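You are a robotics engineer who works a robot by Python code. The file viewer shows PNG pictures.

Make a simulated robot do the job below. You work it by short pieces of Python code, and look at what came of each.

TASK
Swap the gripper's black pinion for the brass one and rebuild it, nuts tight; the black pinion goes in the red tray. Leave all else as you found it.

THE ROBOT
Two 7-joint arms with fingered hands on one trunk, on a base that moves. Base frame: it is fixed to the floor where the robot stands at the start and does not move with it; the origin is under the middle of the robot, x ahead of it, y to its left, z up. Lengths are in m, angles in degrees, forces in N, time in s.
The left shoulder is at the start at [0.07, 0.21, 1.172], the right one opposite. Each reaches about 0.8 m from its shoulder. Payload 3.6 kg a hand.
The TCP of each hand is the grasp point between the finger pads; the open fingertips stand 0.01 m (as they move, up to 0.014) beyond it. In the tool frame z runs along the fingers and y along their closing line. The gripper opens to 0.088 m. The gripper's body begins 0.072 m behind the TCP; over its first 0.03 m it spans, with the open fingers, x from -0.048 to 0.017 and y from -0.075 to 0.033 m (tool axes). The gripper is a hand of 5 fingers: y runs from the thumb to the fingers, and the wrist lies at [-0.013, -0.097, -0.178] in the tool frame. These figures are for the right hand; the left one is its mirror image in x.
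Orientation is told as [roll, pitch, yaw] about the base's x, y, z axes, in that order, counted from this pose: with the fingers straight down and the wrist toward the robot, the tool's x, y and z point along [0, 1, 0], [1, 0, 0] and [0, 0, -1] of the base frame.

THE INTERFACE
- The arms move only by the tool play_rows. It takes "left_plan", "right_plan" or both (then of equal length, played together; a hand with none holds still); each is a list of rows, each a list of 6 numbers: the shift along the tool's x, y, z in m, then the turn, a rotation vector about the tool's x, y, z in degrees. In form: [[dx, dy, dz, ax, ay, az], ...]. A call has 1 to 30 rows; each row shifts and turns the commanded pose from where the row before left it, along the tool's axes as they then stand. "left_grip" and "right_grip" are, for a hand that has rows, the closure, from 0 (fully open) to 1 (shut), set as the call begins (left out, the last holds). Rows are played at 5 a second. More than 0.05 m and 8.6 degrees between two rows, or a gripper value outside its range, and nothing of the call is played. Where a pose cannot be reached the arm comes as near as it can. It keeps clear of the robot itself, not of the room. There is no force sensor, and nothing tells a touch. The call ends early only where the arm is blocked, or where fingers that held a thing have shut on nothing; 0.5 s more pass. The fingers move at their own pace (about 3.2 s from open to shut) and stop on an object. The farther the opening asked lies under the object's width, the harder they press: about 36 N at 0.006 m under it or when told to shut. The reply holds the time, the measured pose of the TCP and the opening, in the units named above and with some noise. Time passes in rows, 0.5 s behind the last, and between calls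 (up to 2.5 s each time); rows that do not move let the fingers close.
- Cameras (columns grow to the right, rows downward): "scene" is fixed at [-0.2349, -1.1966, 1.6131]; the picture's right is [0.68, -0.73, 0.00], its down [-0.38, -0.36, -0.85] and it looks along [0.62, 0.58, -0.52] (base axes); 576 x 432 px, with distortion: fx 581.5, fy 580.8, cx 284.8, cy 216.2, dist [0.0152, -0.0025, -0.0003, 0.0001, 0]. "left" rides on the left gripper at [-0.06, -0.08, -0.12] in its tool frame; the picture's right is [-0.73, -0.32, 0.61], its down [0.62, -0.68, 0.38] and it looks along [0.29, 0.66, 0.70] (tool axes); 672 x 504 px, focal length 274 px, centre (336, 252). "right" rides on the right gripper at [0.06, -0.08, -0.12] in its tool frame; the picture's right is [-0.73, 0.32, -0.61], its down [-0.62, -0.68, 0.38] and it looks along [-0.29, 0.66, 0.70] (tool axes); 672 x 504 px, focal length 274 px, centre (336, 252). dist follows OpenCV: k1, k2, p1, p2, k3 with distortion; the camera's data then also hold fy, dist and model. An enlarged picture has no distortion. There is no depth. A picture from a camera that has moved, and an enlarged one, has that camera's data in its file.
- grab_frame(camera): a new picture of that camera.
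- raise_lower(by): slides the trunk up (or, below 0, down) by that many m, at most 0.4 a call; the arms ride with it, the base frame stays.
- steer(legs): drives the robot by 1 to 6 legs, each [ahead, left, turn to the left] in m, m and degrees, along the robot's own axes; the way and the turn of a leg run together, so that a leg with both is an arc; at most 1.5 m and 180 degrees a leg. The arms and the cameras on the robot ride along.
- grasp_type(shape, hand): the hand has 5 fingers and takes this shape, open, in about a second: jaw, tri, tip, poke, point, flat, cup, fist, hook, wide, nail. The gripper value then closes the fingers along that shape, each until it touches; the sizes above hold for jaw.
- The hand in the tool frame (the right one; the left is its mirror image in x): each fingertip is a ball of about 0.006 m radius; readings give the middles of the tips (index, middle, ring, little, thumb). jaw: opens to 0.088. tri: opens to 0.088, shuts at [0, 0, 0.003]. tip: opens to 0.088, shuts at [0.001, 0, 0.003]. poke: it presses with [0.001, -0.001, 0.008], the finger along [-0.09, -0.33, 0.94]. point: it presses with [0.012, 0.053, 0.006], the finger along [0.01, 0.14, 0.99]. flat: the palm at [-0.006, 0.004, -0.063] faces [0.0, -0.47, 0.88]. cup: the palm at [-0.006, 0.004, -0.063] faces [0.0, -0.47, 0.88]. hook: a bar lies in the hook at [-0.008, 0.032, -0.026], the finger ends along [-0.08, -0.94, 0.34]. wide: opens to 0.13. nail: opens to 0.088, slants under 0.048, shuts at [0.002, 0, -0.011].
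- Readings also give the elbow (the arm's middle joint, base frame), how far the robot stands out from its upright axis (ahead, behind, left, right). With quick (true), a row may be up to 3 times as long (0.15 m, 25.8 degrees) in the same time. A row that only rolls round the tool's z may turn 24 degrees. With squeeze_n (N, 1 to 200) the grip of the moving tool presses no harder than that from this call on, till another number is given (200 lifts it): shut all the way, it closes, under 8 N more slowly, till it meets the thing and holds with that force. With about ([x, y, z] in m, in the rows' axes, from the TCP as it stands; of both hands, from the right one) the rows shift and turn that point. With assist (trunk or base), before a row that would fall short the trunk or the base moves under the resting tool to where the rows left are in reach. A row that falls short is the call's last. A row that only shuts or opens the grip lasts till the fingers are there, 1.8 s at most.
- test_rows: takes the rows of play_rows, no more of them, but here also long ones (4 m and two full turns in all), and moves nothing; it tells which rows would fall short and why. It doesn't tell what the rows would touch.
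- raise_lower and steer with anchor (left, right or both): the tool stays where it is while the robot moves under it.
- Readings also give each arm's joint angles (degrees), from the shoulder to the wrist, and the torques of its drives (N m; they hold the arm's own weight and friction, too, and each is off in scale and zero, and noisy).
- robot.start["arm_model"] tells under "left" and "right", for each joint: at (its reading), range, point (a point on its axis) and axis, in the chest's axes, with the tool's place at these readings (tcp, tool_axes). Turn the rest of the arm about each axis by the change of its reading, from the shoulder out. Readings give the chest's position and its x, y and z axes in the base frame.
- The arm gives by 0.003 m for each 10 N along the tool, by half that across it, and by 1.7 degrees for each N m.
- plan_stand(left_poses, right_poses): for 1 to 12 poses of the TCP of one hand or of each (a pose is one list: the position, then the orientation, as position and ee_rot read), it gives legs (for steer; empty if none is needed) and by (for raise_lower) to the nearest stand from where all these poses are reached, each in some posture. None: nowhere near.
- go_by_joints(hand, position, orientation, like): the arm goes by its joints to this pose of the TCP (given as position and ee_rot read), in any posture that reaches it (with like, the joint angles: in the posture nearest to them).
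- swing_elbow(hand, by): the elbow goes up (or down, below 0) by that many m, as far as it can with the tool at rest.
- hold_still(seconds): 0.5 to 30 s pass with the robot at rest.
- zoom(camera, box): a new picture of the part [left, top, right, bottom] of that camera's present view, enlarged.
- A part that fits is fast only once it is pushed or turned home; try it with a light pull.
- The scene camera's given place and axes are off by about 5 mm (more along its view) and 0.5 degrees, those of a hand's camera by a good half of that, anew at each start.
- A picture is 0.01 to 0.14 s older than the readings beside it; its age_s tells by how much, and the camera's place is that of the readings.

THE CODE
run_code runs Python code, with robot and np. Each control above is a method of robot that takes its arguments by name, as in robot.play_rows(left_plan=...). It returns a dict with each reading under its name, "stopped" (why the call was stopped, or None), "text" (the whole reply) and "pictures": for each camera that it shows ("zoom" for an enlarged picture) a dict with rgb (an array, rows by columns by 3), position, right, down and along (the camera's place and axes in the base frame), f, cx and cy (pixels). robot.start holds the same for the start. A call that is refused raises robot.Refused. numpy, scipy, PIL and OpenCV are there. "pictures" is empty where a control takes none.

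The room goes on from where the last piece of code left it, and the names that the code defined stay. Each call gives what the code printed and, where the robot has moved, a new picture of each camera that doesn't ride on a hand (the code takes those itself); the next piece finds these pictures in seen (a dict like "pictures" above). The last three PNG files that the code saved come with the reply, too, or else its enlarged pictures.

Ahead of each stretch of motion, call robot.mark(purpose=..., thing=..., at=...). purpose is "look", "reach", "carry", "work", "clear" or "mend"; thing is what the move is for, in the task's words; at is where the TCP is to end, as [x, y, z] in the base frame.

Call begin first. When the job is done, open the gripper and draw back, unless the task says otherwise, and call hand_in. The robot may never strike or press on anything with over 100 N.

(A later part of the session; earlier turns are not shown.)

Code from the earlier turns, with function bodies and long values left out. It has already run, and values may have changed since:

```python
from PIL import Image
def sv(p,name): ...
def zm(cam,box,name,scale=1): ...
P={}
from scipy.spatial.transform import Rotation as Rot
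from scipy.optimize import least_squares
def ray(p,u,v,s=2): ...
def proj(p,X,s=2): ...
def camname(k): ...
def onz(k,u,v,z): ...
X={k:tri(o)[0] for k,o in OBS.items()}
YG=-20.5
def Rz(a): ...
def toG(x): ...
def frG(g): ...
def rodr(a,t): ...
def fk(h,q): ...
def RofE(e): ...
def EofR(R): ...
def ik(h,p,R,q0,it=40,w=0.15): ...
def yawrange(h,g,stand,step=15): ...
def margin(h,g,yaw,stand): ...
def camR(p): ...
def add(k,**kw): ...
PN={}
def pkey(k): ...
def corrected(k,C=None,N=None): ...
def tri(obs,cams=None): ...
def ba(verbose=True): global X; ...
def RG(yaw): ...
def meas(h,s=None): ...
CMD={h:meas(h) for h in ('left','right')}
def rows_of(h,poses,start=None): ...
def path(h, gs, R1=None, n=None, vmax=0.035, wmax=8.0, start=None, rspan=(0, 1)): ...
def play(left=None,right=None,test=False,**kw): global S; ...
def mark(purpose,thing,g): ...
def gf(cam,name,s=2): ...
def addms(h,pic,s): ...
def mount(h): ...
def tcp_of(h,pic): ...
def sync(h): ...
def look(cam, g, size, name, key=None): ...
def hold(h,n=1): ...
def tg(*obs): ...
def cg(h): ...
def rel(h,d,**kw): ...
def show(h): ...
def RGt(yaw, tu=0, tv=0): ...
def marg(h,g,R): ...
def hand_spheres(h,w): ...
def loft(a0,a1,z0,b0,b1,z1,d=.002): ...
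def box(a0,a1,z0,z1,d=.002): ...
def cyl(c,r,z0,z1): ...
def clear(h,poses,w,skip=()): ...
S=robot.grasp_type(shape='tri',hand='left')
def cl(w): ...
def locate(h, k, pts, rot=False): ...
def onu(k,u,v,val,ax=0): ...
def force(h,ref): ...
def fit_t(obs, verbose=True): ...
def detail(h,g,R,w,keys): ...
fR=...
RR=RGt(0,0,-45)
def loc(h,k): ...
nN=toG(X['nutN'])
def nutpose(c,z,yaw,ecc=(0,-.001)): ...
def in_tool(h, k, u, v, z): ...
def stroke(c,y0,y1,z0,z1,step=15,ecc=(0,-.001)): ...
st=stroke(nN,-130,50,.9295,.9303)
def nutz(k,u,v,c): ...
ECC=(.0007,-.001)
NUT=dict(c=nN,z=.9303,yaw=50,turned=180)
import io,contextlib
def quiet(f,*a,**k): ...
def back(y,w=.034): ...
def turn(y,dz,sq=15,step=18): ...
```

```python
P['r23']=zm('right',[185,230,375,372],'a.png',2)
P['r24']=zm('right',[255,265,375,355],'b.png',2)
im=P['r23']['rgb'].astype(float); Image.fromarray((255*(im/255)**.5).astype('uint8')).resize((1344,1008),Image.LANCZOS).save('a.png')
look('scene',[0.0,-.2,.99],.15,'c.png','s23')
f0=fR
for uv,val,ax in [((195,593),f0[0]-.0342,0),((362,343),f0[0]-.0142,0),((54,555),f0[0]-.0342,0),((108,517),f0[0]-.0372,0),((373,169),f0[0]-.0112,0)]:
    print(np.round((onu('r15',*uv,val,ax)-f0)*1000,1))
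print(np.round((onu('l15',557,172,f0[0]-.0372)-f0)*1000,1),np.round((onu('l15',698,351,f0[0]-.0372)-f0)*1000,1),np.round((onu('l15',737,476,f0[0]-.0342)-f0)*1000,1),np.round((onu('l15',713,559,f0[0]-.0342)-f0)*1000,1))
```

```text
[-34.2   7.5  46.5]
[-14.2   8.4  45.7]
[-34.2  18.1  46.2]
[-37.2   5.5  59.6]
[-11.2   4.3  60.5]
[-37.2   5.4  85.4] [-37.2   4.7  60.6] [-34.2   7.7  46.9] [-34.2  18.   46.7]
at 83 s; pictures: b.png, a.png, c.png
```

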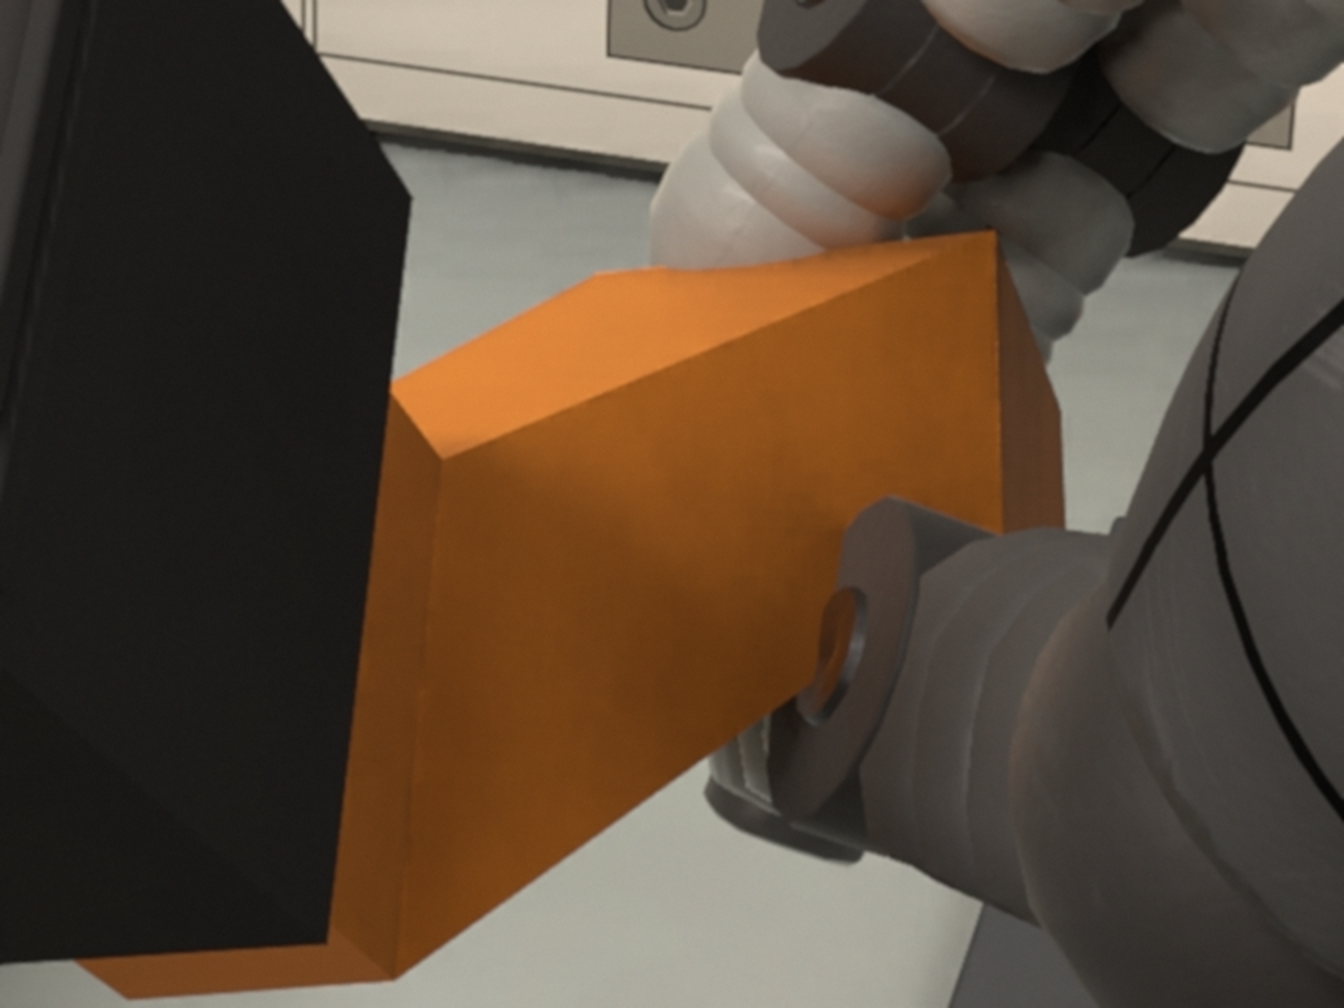

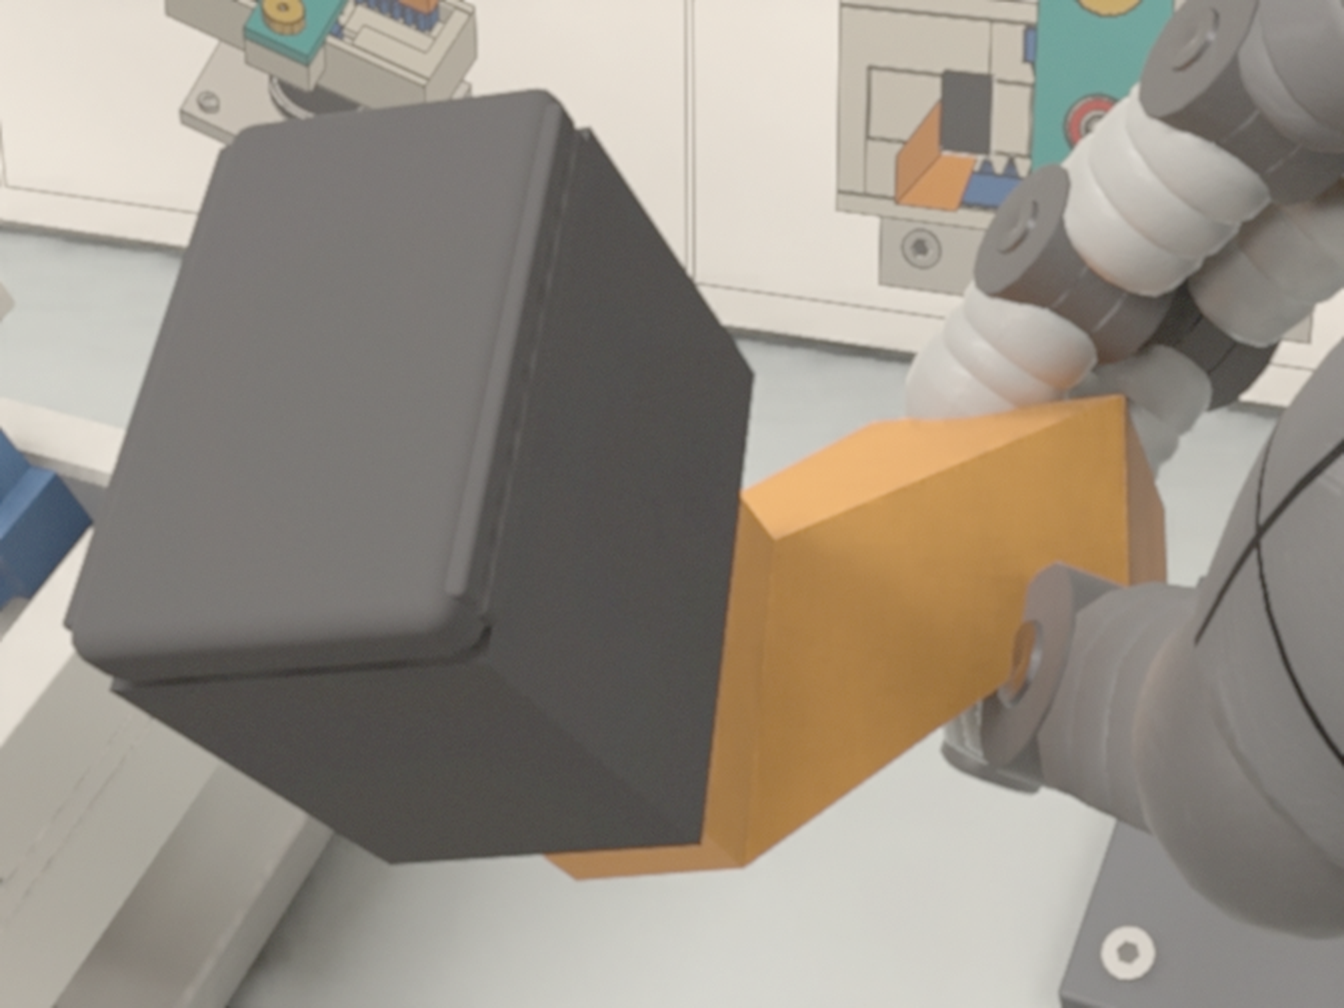

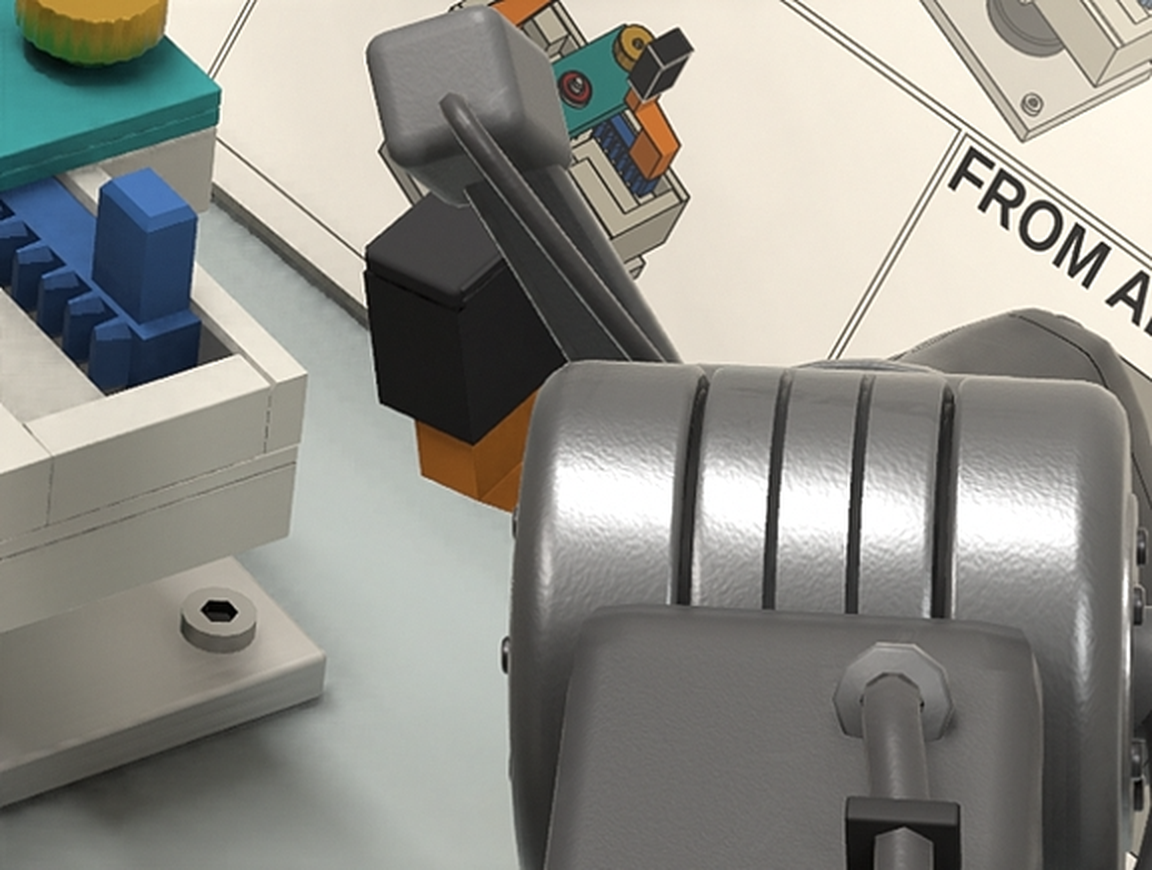

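```python
FM={'f++1':(8,10.1,20.4),'f+-1':(8,-10.1,20.4),'f--1':(-8,-10.1,20.4),'f-+1':(-8,10.1,20.4),'f++0':(8,10.1,0),'f+-0':(8,-10.1,0),'f--0':(-8,-10.1,0),'f-+0':(-8,10.1,0),
'n--':(-34.2,7.8,46.5),'n+-':(-14.2,7.8,46.5),'n-+':(-34.2,18,46.5),'n++':(-14.2,18,46.5),
'p--0':(-37.2,4.8,60.4),'p+-0':(-11.2,4.8,60.4),'p-+0':(-37.2,21,60.4),'p++0':(-11.2,21,60.4),'p--1':(-37.2,4.8,85.2),'p+-1':(-11.2,4.8,85.2),'p-+1':(-37.2,21,85.2),'p++1':(-11.2,21,85.2)}
FM={k:np.array(v)/1000 for k,v in FM.items()}
def fit6(obs,x0,r0=(0,0,0),model=None):
    model=model or FM; rays=[]
    for k,n,u,v in obs:
        o,d=ray(corrected(k),u,v); d=d@Rz(YG); rays.append((toG(o),np.eye(3)-np.outer(d,d),model[n]))
    f=lambda x:np.concatenate([M@(Rot.from_rotvec(x[3:]).apply(m)+x[:3]-o) for o,M,m in rays])*1000
    s=least_squares(f,np.r_[x0,np.radians(r0)],loss='soft_l1',f_scale=.3)
    print('pos',np.round(s.x[:3]*1000,1),'rot',np.round(np.degrees(s.x[3:]),1),'res',np.round(np.linalg.norm(f(s.x).reshape(-1,3),axis=1),1))
    return s.x[:3],Rot.from_rotvec(s.x[3:]).as_matrix()
e=locate('right','r23',[(X['fp_nl'],1128,952)])
PN[pkey('r23')]=PN[pkey('r24')]=PN[pkey('r22')]=PN[pkey('r19')]; print(proj(corrected('r23'),X['fp_nl']))
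nutz('r22',195,500,nN)
fp,fRm=fit6([('r24','f+-1',995,231),('r24','f++1',597,273),('r24','f+-0',1061,408),('r24','n+-',443,460),('r24','n--',397,979),('r24','n-+',128,999),('r24','p+-0',412,196),('r24','p--0',328,944),('r23','p-+0',392,864),('r23','p+-1',589,129),('r23','p-+1',111,689),('s23','p--0',474,446),('s23','p-+0',379,403),('s23','n-+',422,475),('s23','n--',480,501)],[.02,-.2,.95],(0,0,20))
def hand_for(h,fp,fRm,gp,gR=np.eye(3)):
    # commanded pose that takes the held thing from (fp,fRm) to (gp,gR), all in the assembly frame
    D=gR@fRm.T; return gp+D@(cg(h)-fp),Rz(YG)@D@Rz(-YG)@CMD[h][1]
TEN2=toG((X['t2_b']+X['t2_c'])/2)+[.0045,0,0]; TEN1=toG((X['t1_b']+X['t1_c'])/2)+[.0045,0,0]; print(TEN1,TEN2)
g2,R2=hand_for('right',fp,fRm,TEN2); print(g2,EofR(Rz(-YG)@R2))
detail('right',g2,R2,.008,['table','fL'])
p1=path('right',[[.03,-.29,.965],g2+[0,0,.07],g2+[0,0,.026]],R2,vmax=.03)
clear('right',p1,.01); play(right=p1,test=True);
```

```text
seen err [ 0.2 -2.4 -0.6] res [0.07]
[1125.927   948.0116]
z 932.87 miss [ 0.33 -0.02]
pos [  21.9 -202.8  949.3] rot [ -4.5 -10.2  17.7] res [0.  0.2 0.1 0.2 0.1 0.2 0.5 0.1 0.3 0.4 0.  0.1 0.5 0.2 0.2]
[ 0.0803 -0.2361  0.8259] [ 0.0802 -0.321   0.826 ]
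[ 0.0818 -0.3194  0.8419] [ 47.9438  10.7014 -17.4907]
   table {'index0': 9, 'little0': 12, 'little1': 0, 'little2': 0, 'middle0': 0, 'middle1': 3, 'middle2': 12, 'ring0': 14, 'ring1': 7, 'ring2': 7, 'thumb0': 8}
   fL {}
63:fL/middle1 59:fL/middle1 54:fL/middle0 54:fL/middle0 50:fL/index0 46:fL/index0 50:fL/index0 36:table/middle0 25:table/middle0
9 every row is in reach
right fingertips at the last pose, as now bent (base frame): [[0.52, -0.944, 0.87], [0.517, -0.951, 0.858], [0.475, -0.987, 0.889], [0.468, -0.993, 0.885], [0.498, -0.94, 0.864]]
at 83 s; pictures: scene
```

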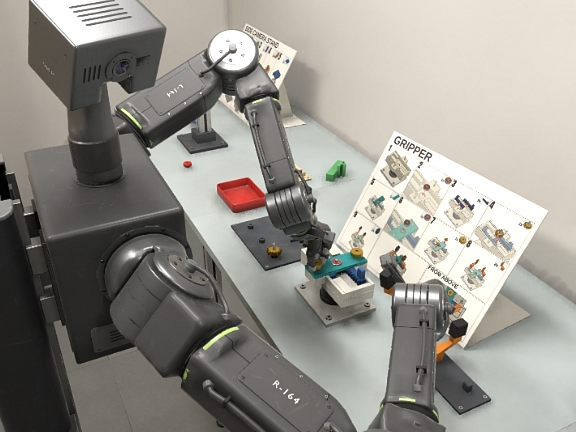

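```python
mark('mend',"gripper's right finger",g2)
play(right=p1); print(S['right_fingertips'],S['right_elbow'])
def bright(k,name,g=.55):
    im=P[k]['rgb'].astype(float); im=Image.fromarray((255*(im/255)**g).astype('uint8')); im.resize((im.width*2,im.height*2),Image.LANCZOS).save(name)
P['r25']=zm('right',[185,230,425,410],'a.png',2); bright('r25','a.png')
look('scene',TEN2+[-.01,0,.05],.15,'c.png','s25'); gf('right','b.png');
```

```text
right cmd [  81.8 -319.4  867.9] [ 47.9  10.7 -17.5] err tcp [ 0.2 -0.8 -0.6] cam [-0.7 -1.4 -1.3] rot [-0.   0.1  0. ] w 0.0067 
   q [42, 63, -58, 94, 77, -29, 60] tq [10.4, 6.87, 5.62, 1.38, 0.16, 0.55, -0.04] t 86.3 None [110.0, -10.0]
[[0.0075, 0.0091, 0.0018], [-0.0071, 0.0128, 0.0045], [-0.021, -0.0032, -0.0546], [-0.0314, -0.0049, -0.0593], [-0.0072, -0.0103, 0.0009]] [0.0753, -1.0135, 1.0623]
at 86 s; pictures: scene, a.png, c.png, b.png
```

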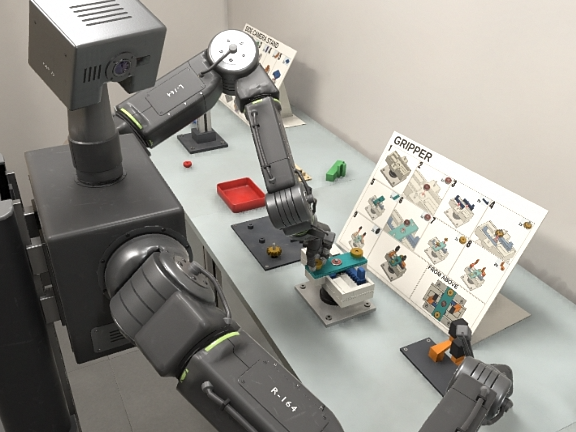

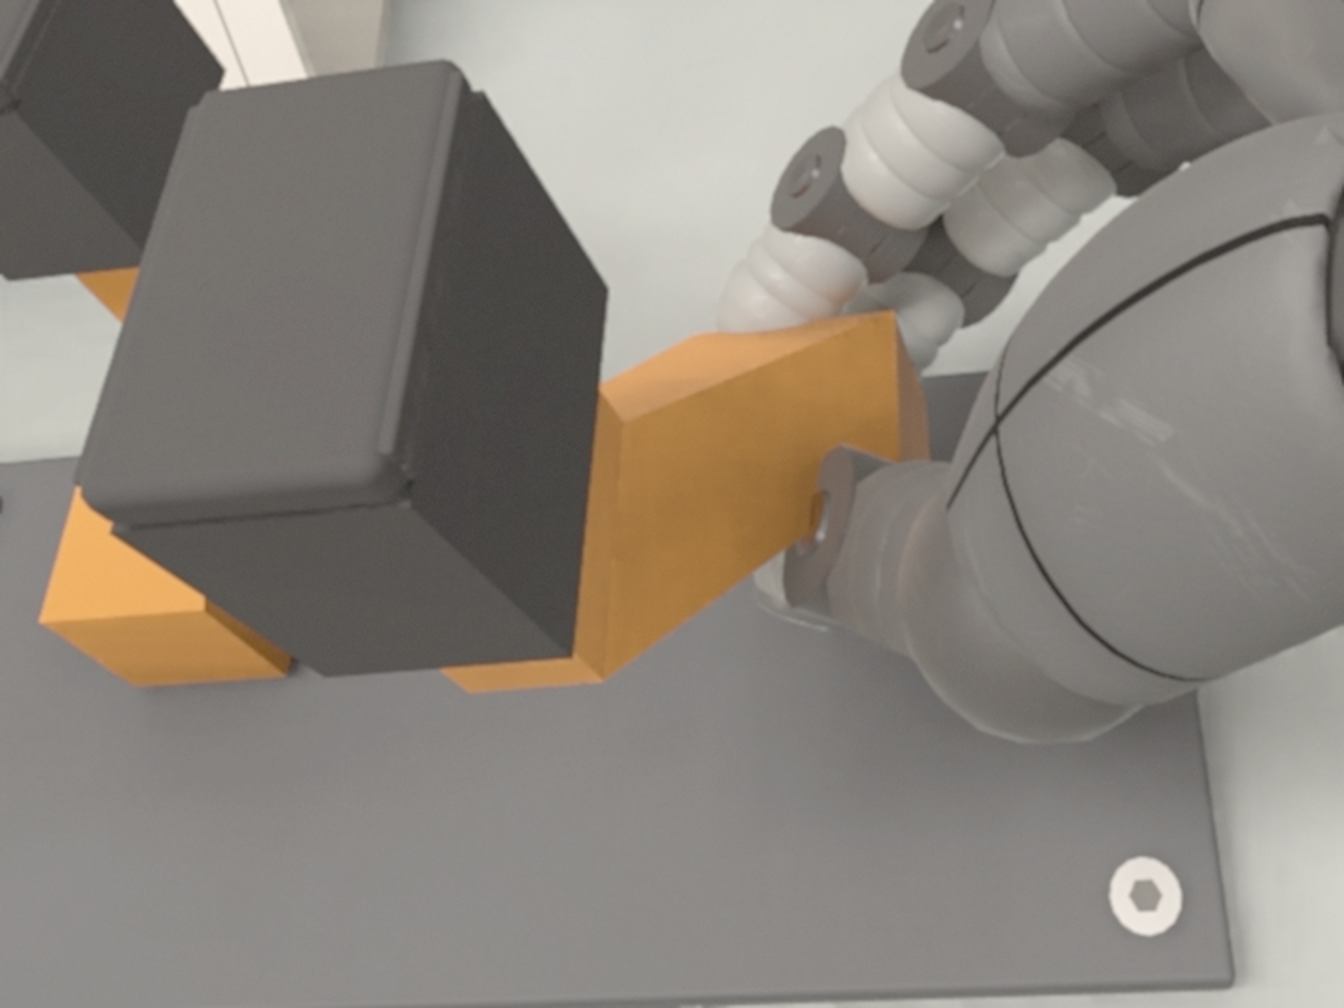

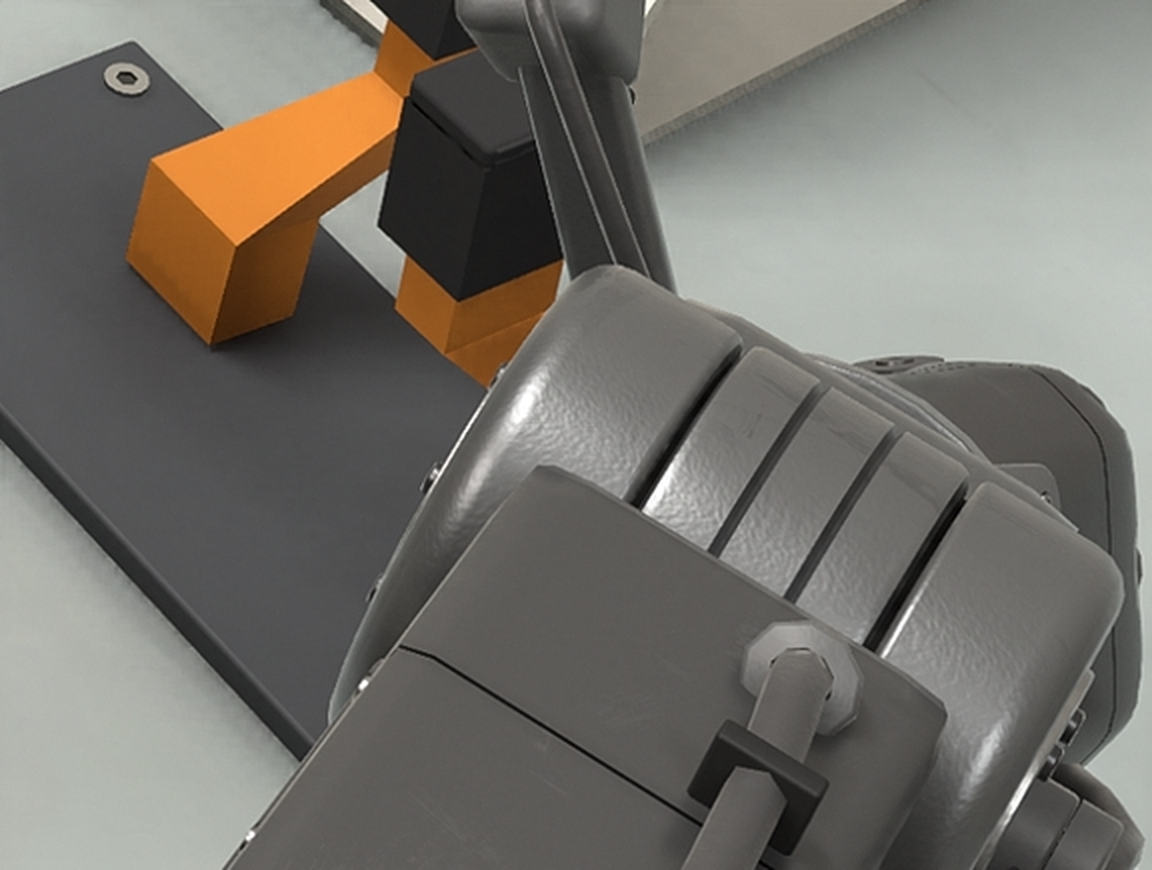

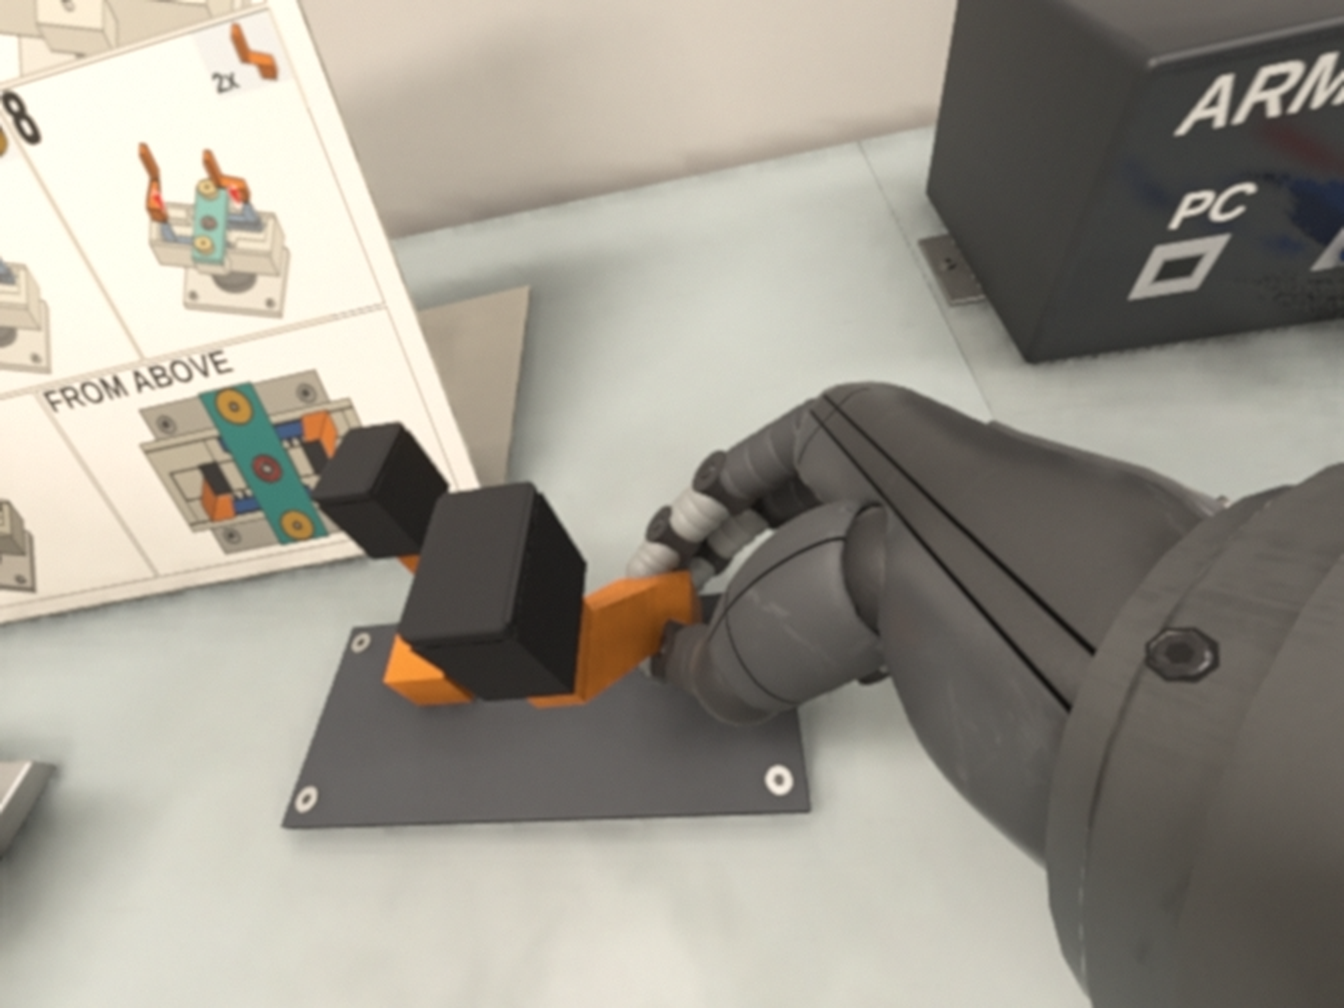

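```python
P['r26']=robot.grab_frame(camera='right')['pictures']['right']
def locate2(h,pts):
    A=np.zeros((3,3));b=np.zeros(3);Ms=[]
    for k,x,u,v in pts:
        o,d=ray(corrected(k,N={}),u,v);M=np.eye(3)-np.outer(d,d);A+=M;b+=M@(x-o);Ms.append((M,x-o))
    p1,_=tcp_of(h,P[k]); prior=(meas(h)[0]-p1)/2; lam=(0.2/0.8)**2
    t=np.linalg.solve(A+lam*np.eye(3),b+lam*prior)
    for k,*_ in pts: PN[pkey(k)]=np.r_[camR(P[k]).T@t,0,0,0]
    e=(p1+t-CMD[h][0])@Rz(YG)
    print('seen err',np.round(e*1000,1),'res',np.round([np.linalg.norm(M@(y-t))*1000 for M,y in Ms],2)); return e
locate2('right',[('r26',X['fp_fl'],361,642),('r26',X['fp_nl'],306,798.5),('r25',X['fp_nr'],1145.5,896)])
fp,fRm=fit6([('r25','f+-1',893,311),('r25','f++1',696,336),('r25','n+-',624,423),('r25','n--',604,683),('r25','n-+',470,693),('r25','p+-0',608,290),('r25','p--0',572,657),('r25','p-+0',326,677),('r25','p+-1',485,93),('r25','p-+1',110,532),('s25','p--0',459,301),('s25','p-+0',377,225),('s25','n-+',394,309),('s25','n--',445,354)],TEN2+[0,0,.026])
g2,R2=hand_for('right',fp,fRm,TEN2); print(g2,EofR(Rz(-YG)@R2))
```

```text
seen err [-0.7 -1.7 -1.5] res [0.14 0.2  0.23]
pos [  80.7 -320.3  850. ] rot [-0.1  0.5  0.9] res [0.2 0.1 0.1 0.2 0.2 0.5 0.3 0.5 0.6 0.1 0.2 0.3 0.4 0.2]
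[ 0.0812 -0.3201  0.8439] [ 48.2262  10.2197 -18.2918]
at 86 s; pictures: none, as the robot has not moved
```

```python
tq0=np.array(S['right_joint torques'])
play(right=path('right',[g2+[0,0,.02],g2+[0,0,.010]],R2,n=6,rspan=(0,.4))); F=force('right',tq0); print(S['right_fingertips'])
P['r27']=zm('right',[185,230,425,410],'a.png',2); bright('r27','a.png')
look('scene',TEN2+[-.01,0,.05],.15,'c.png','s27');
```

```text
right cmd [  81.2 -320.1  853.9] [ 48.2  10.2 -18.3] err tcp [-0.4 -0.9  1.6] cam [ 0.3 -1.4  2.1] rot [-0.2  0.  -0.1] w 0.0074 
   q [43, 63, -61, 94, 75, -26, 63] tq [7.82, 5.81, 3.31, 0.93, 0.04, -0.24, -0.14] t 87.9 None [110.0, 0.0]
hand pushes with [ 0.1  1.2 -5.4] N
[[0.0063, 0.0109, 0.0024], [-0.0081, 0.0092, 0.0032], [-0.021, -0.0032, -0.0546], [-0.0314, -0.0049, -0.0593], [0.004, -0.012, 0.0016]]
at 88 s; pictures: scene, a.png, c.png
```

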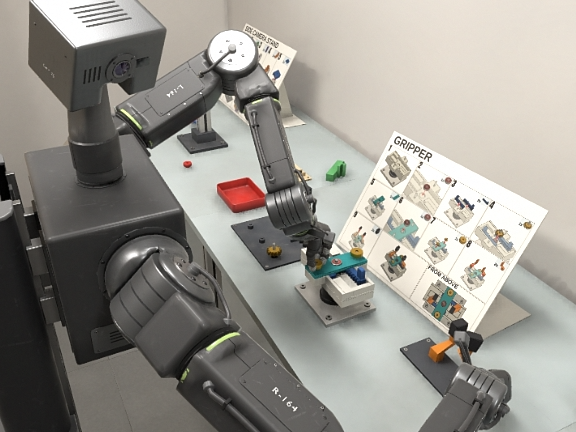

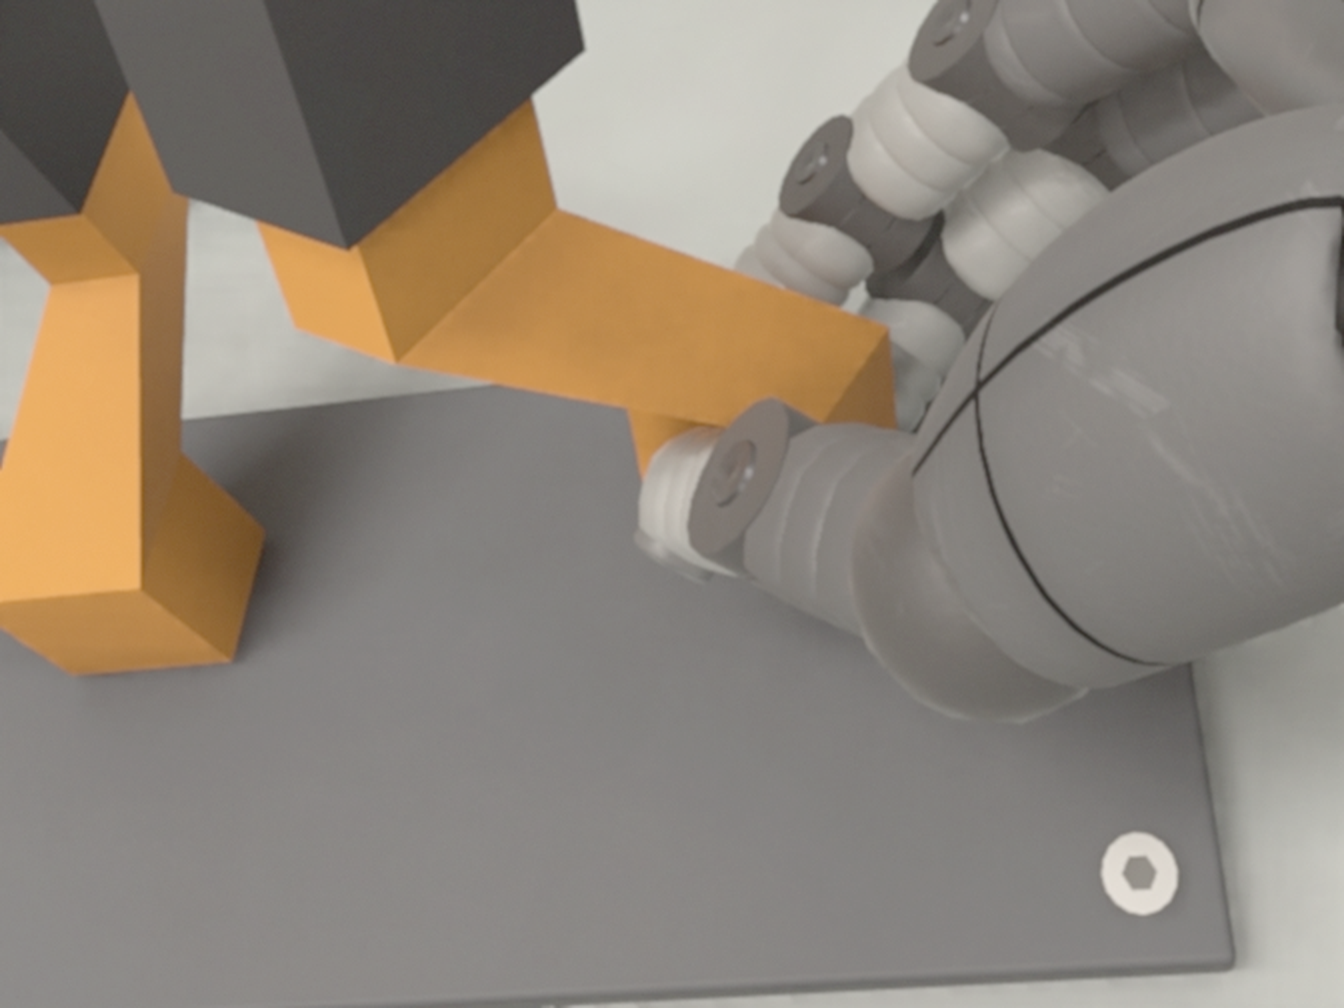

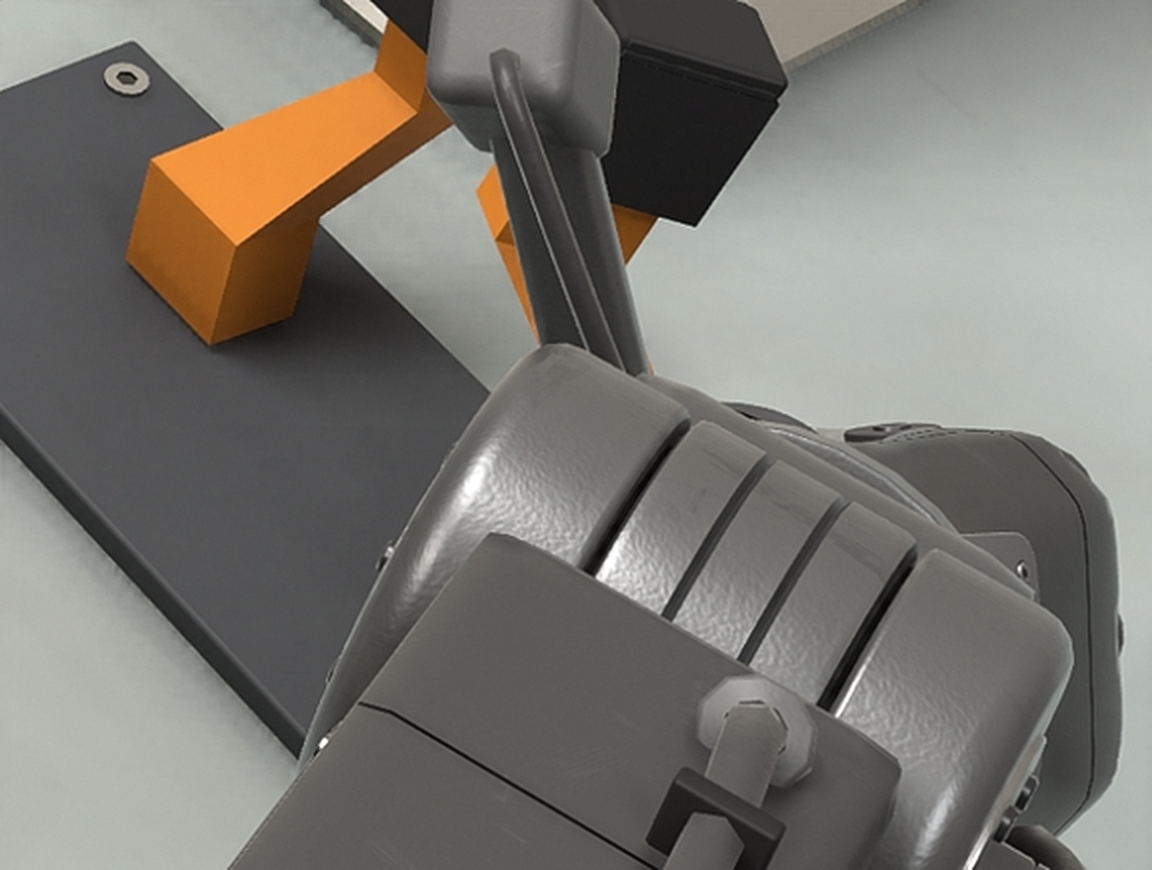

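```python
P['r28']=gf('right','b.png')
locate2('right',[('r27',X['fp_nr'],1139.5,873)])
fp,fRm=fit6([('r27','f+-1',888,327),('r27','n+-',557,208),('r27','n--',396,364),('r27','n-+',295,327),('r27','p+-0',586,48),('r27','p--0',347,249),('r27','p-+0',174,193),('s27','p+-0',696,227),('s27','p+-1',780,101),('s27','n-+',476,192),('s27','n--',494,240)],TEN2+[0,0,.016],(0,15,-30))
print(S['text'])
```

```text
seen err [ 0.1 -1.8  1.8] res [0.04]
pos [  78.4 -315.6  843.5] rot [  3.1  19.  -26.3] res [0.2 0.2 0.1 0.2 0.6 0.5 0.4 0.5 0.3 0.5 0.3]
clock: 87.9
left_position: [0.5015, -0.5989, 0.9318]
left_ee_rot: [0.1, 0.0, 14.4]
left_width: 0.0168
left_shape: tri
left_fingertips: [[-0.0082, 0.0124, 0.0029], [0.0066, 0.0137, 0.004], [0.0209, -0.0028, -0.0556], [0.0309, -0.0044, -0.0589], [0.0001, -0.0169, 0.0017]]
left_joint angles: [118.1, 11.0, -129.3, 121.2, 73.1, -76.8, 144.6]
left_joint torques: [16.08, 0.6, 6.88, -2.56, -0.47, -0.29, 0.26]
left_elbow: [0.4763, -0.3969, 1.2969]
right_position: [0.5078, -0.9445, 0.8555]
right_ee_rot: [48.0, 10.2, -38.9]
right_width: 0.0074
right_shape: tri
right_fingertips: [[0.0063, 0.0109, 0.0024], [-0.0081, 0.0092, 0.0032], [-0.021, -0.0032, -0.0546], [-0.0314, -0.0049, -0.0593], [0.004, -0.012, 0.0016]]
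right_joint angles: [42.6, 62.6, -61.3, 93.5, 75.0, -26.3, 62.8]
right_joint torques: [7.82, 5.81, 3.31, 0.93, 0.04, -0.24, -0.14]
right_elbow: [0.076, -1.0125, 1.0583]
right joints allow a turn about the tool's z of: [110.0, 0.0]
trunk travel left (down, up): [-0.707, 0.233]
robot x, y, heading: [0.0629, -0.5093, -20.6]
stands out: [0.607, 0.267, 0.318, 0.543]
chest position: [0.0658, -0.5081, 1.1707]
chest axes: [[0.9358, -0.3524, -0.0028], [0.3524, 0.9358, 0.001], [0.0022, -0.0019, 1.0]]
at 88 s; pictures: b.png
```

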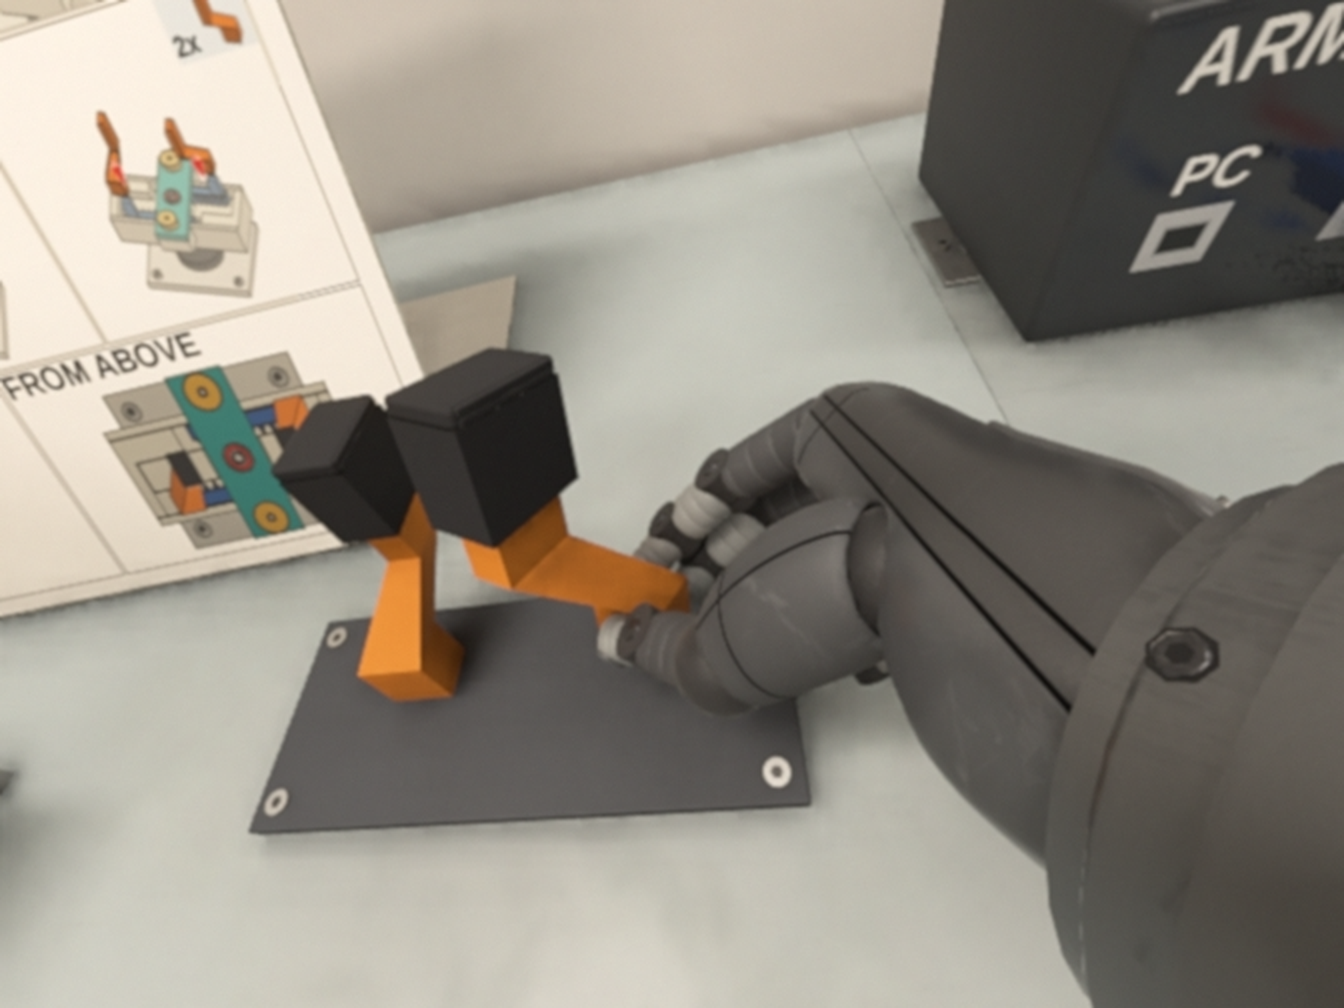

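```python
g3,R3=hand_for('right',fp,fRm,TEN2+[0,0,.028]); print(g3,EofR(Rz(-YG)@R3))
R3=Rot.from_matrix([R3,RR]).mean().as_matrix()
g3=g3+[0,0,.002]
play(right=path('right',[cg('right')+[0,0,.012],g3],R3,n=7,rspan=(.3,1)),right_grip=1.0,squeeze_n=14); print(S['right_fingertips'])
P['r29']=zm('right',[165,190,425,410],'a.png',2); bright('r29','a.png'); P['r30']=gf('right','b.png')
look('scene',TEN2+[-.01,0,.05],.15,'c.png','s29');
```

```text
[ 0.081  -0.3241  0.8653] [46.8513 -8.8366  8.2214]
right cmd [  81.  -324.1  867.3] [46.1 -4.4  4.1] err tcp [-0.6  1.1  0.3] cam [-0.3 -0.1  0.2] rot [-0.   0.   0.3] w 0.0099 
   q [36, 58, -48, 83, 114, -34, -2] tq [10.49, 7.84, 5.58, 1.57, 0.43, 0.24, -0.05] t 89.9 None [120.0, -60.0]
[[0.007, 0.0098, 0.002], [-0.0076, 0.0111, 0.0046], [-0.021, -0.0032, -0.0546], [-0.0314, -0.0049, -0.0593], [-0.0004, -0.0125, 0.0029]]
at 90 s; pictures: scene, a.png, b.png, c.png
```

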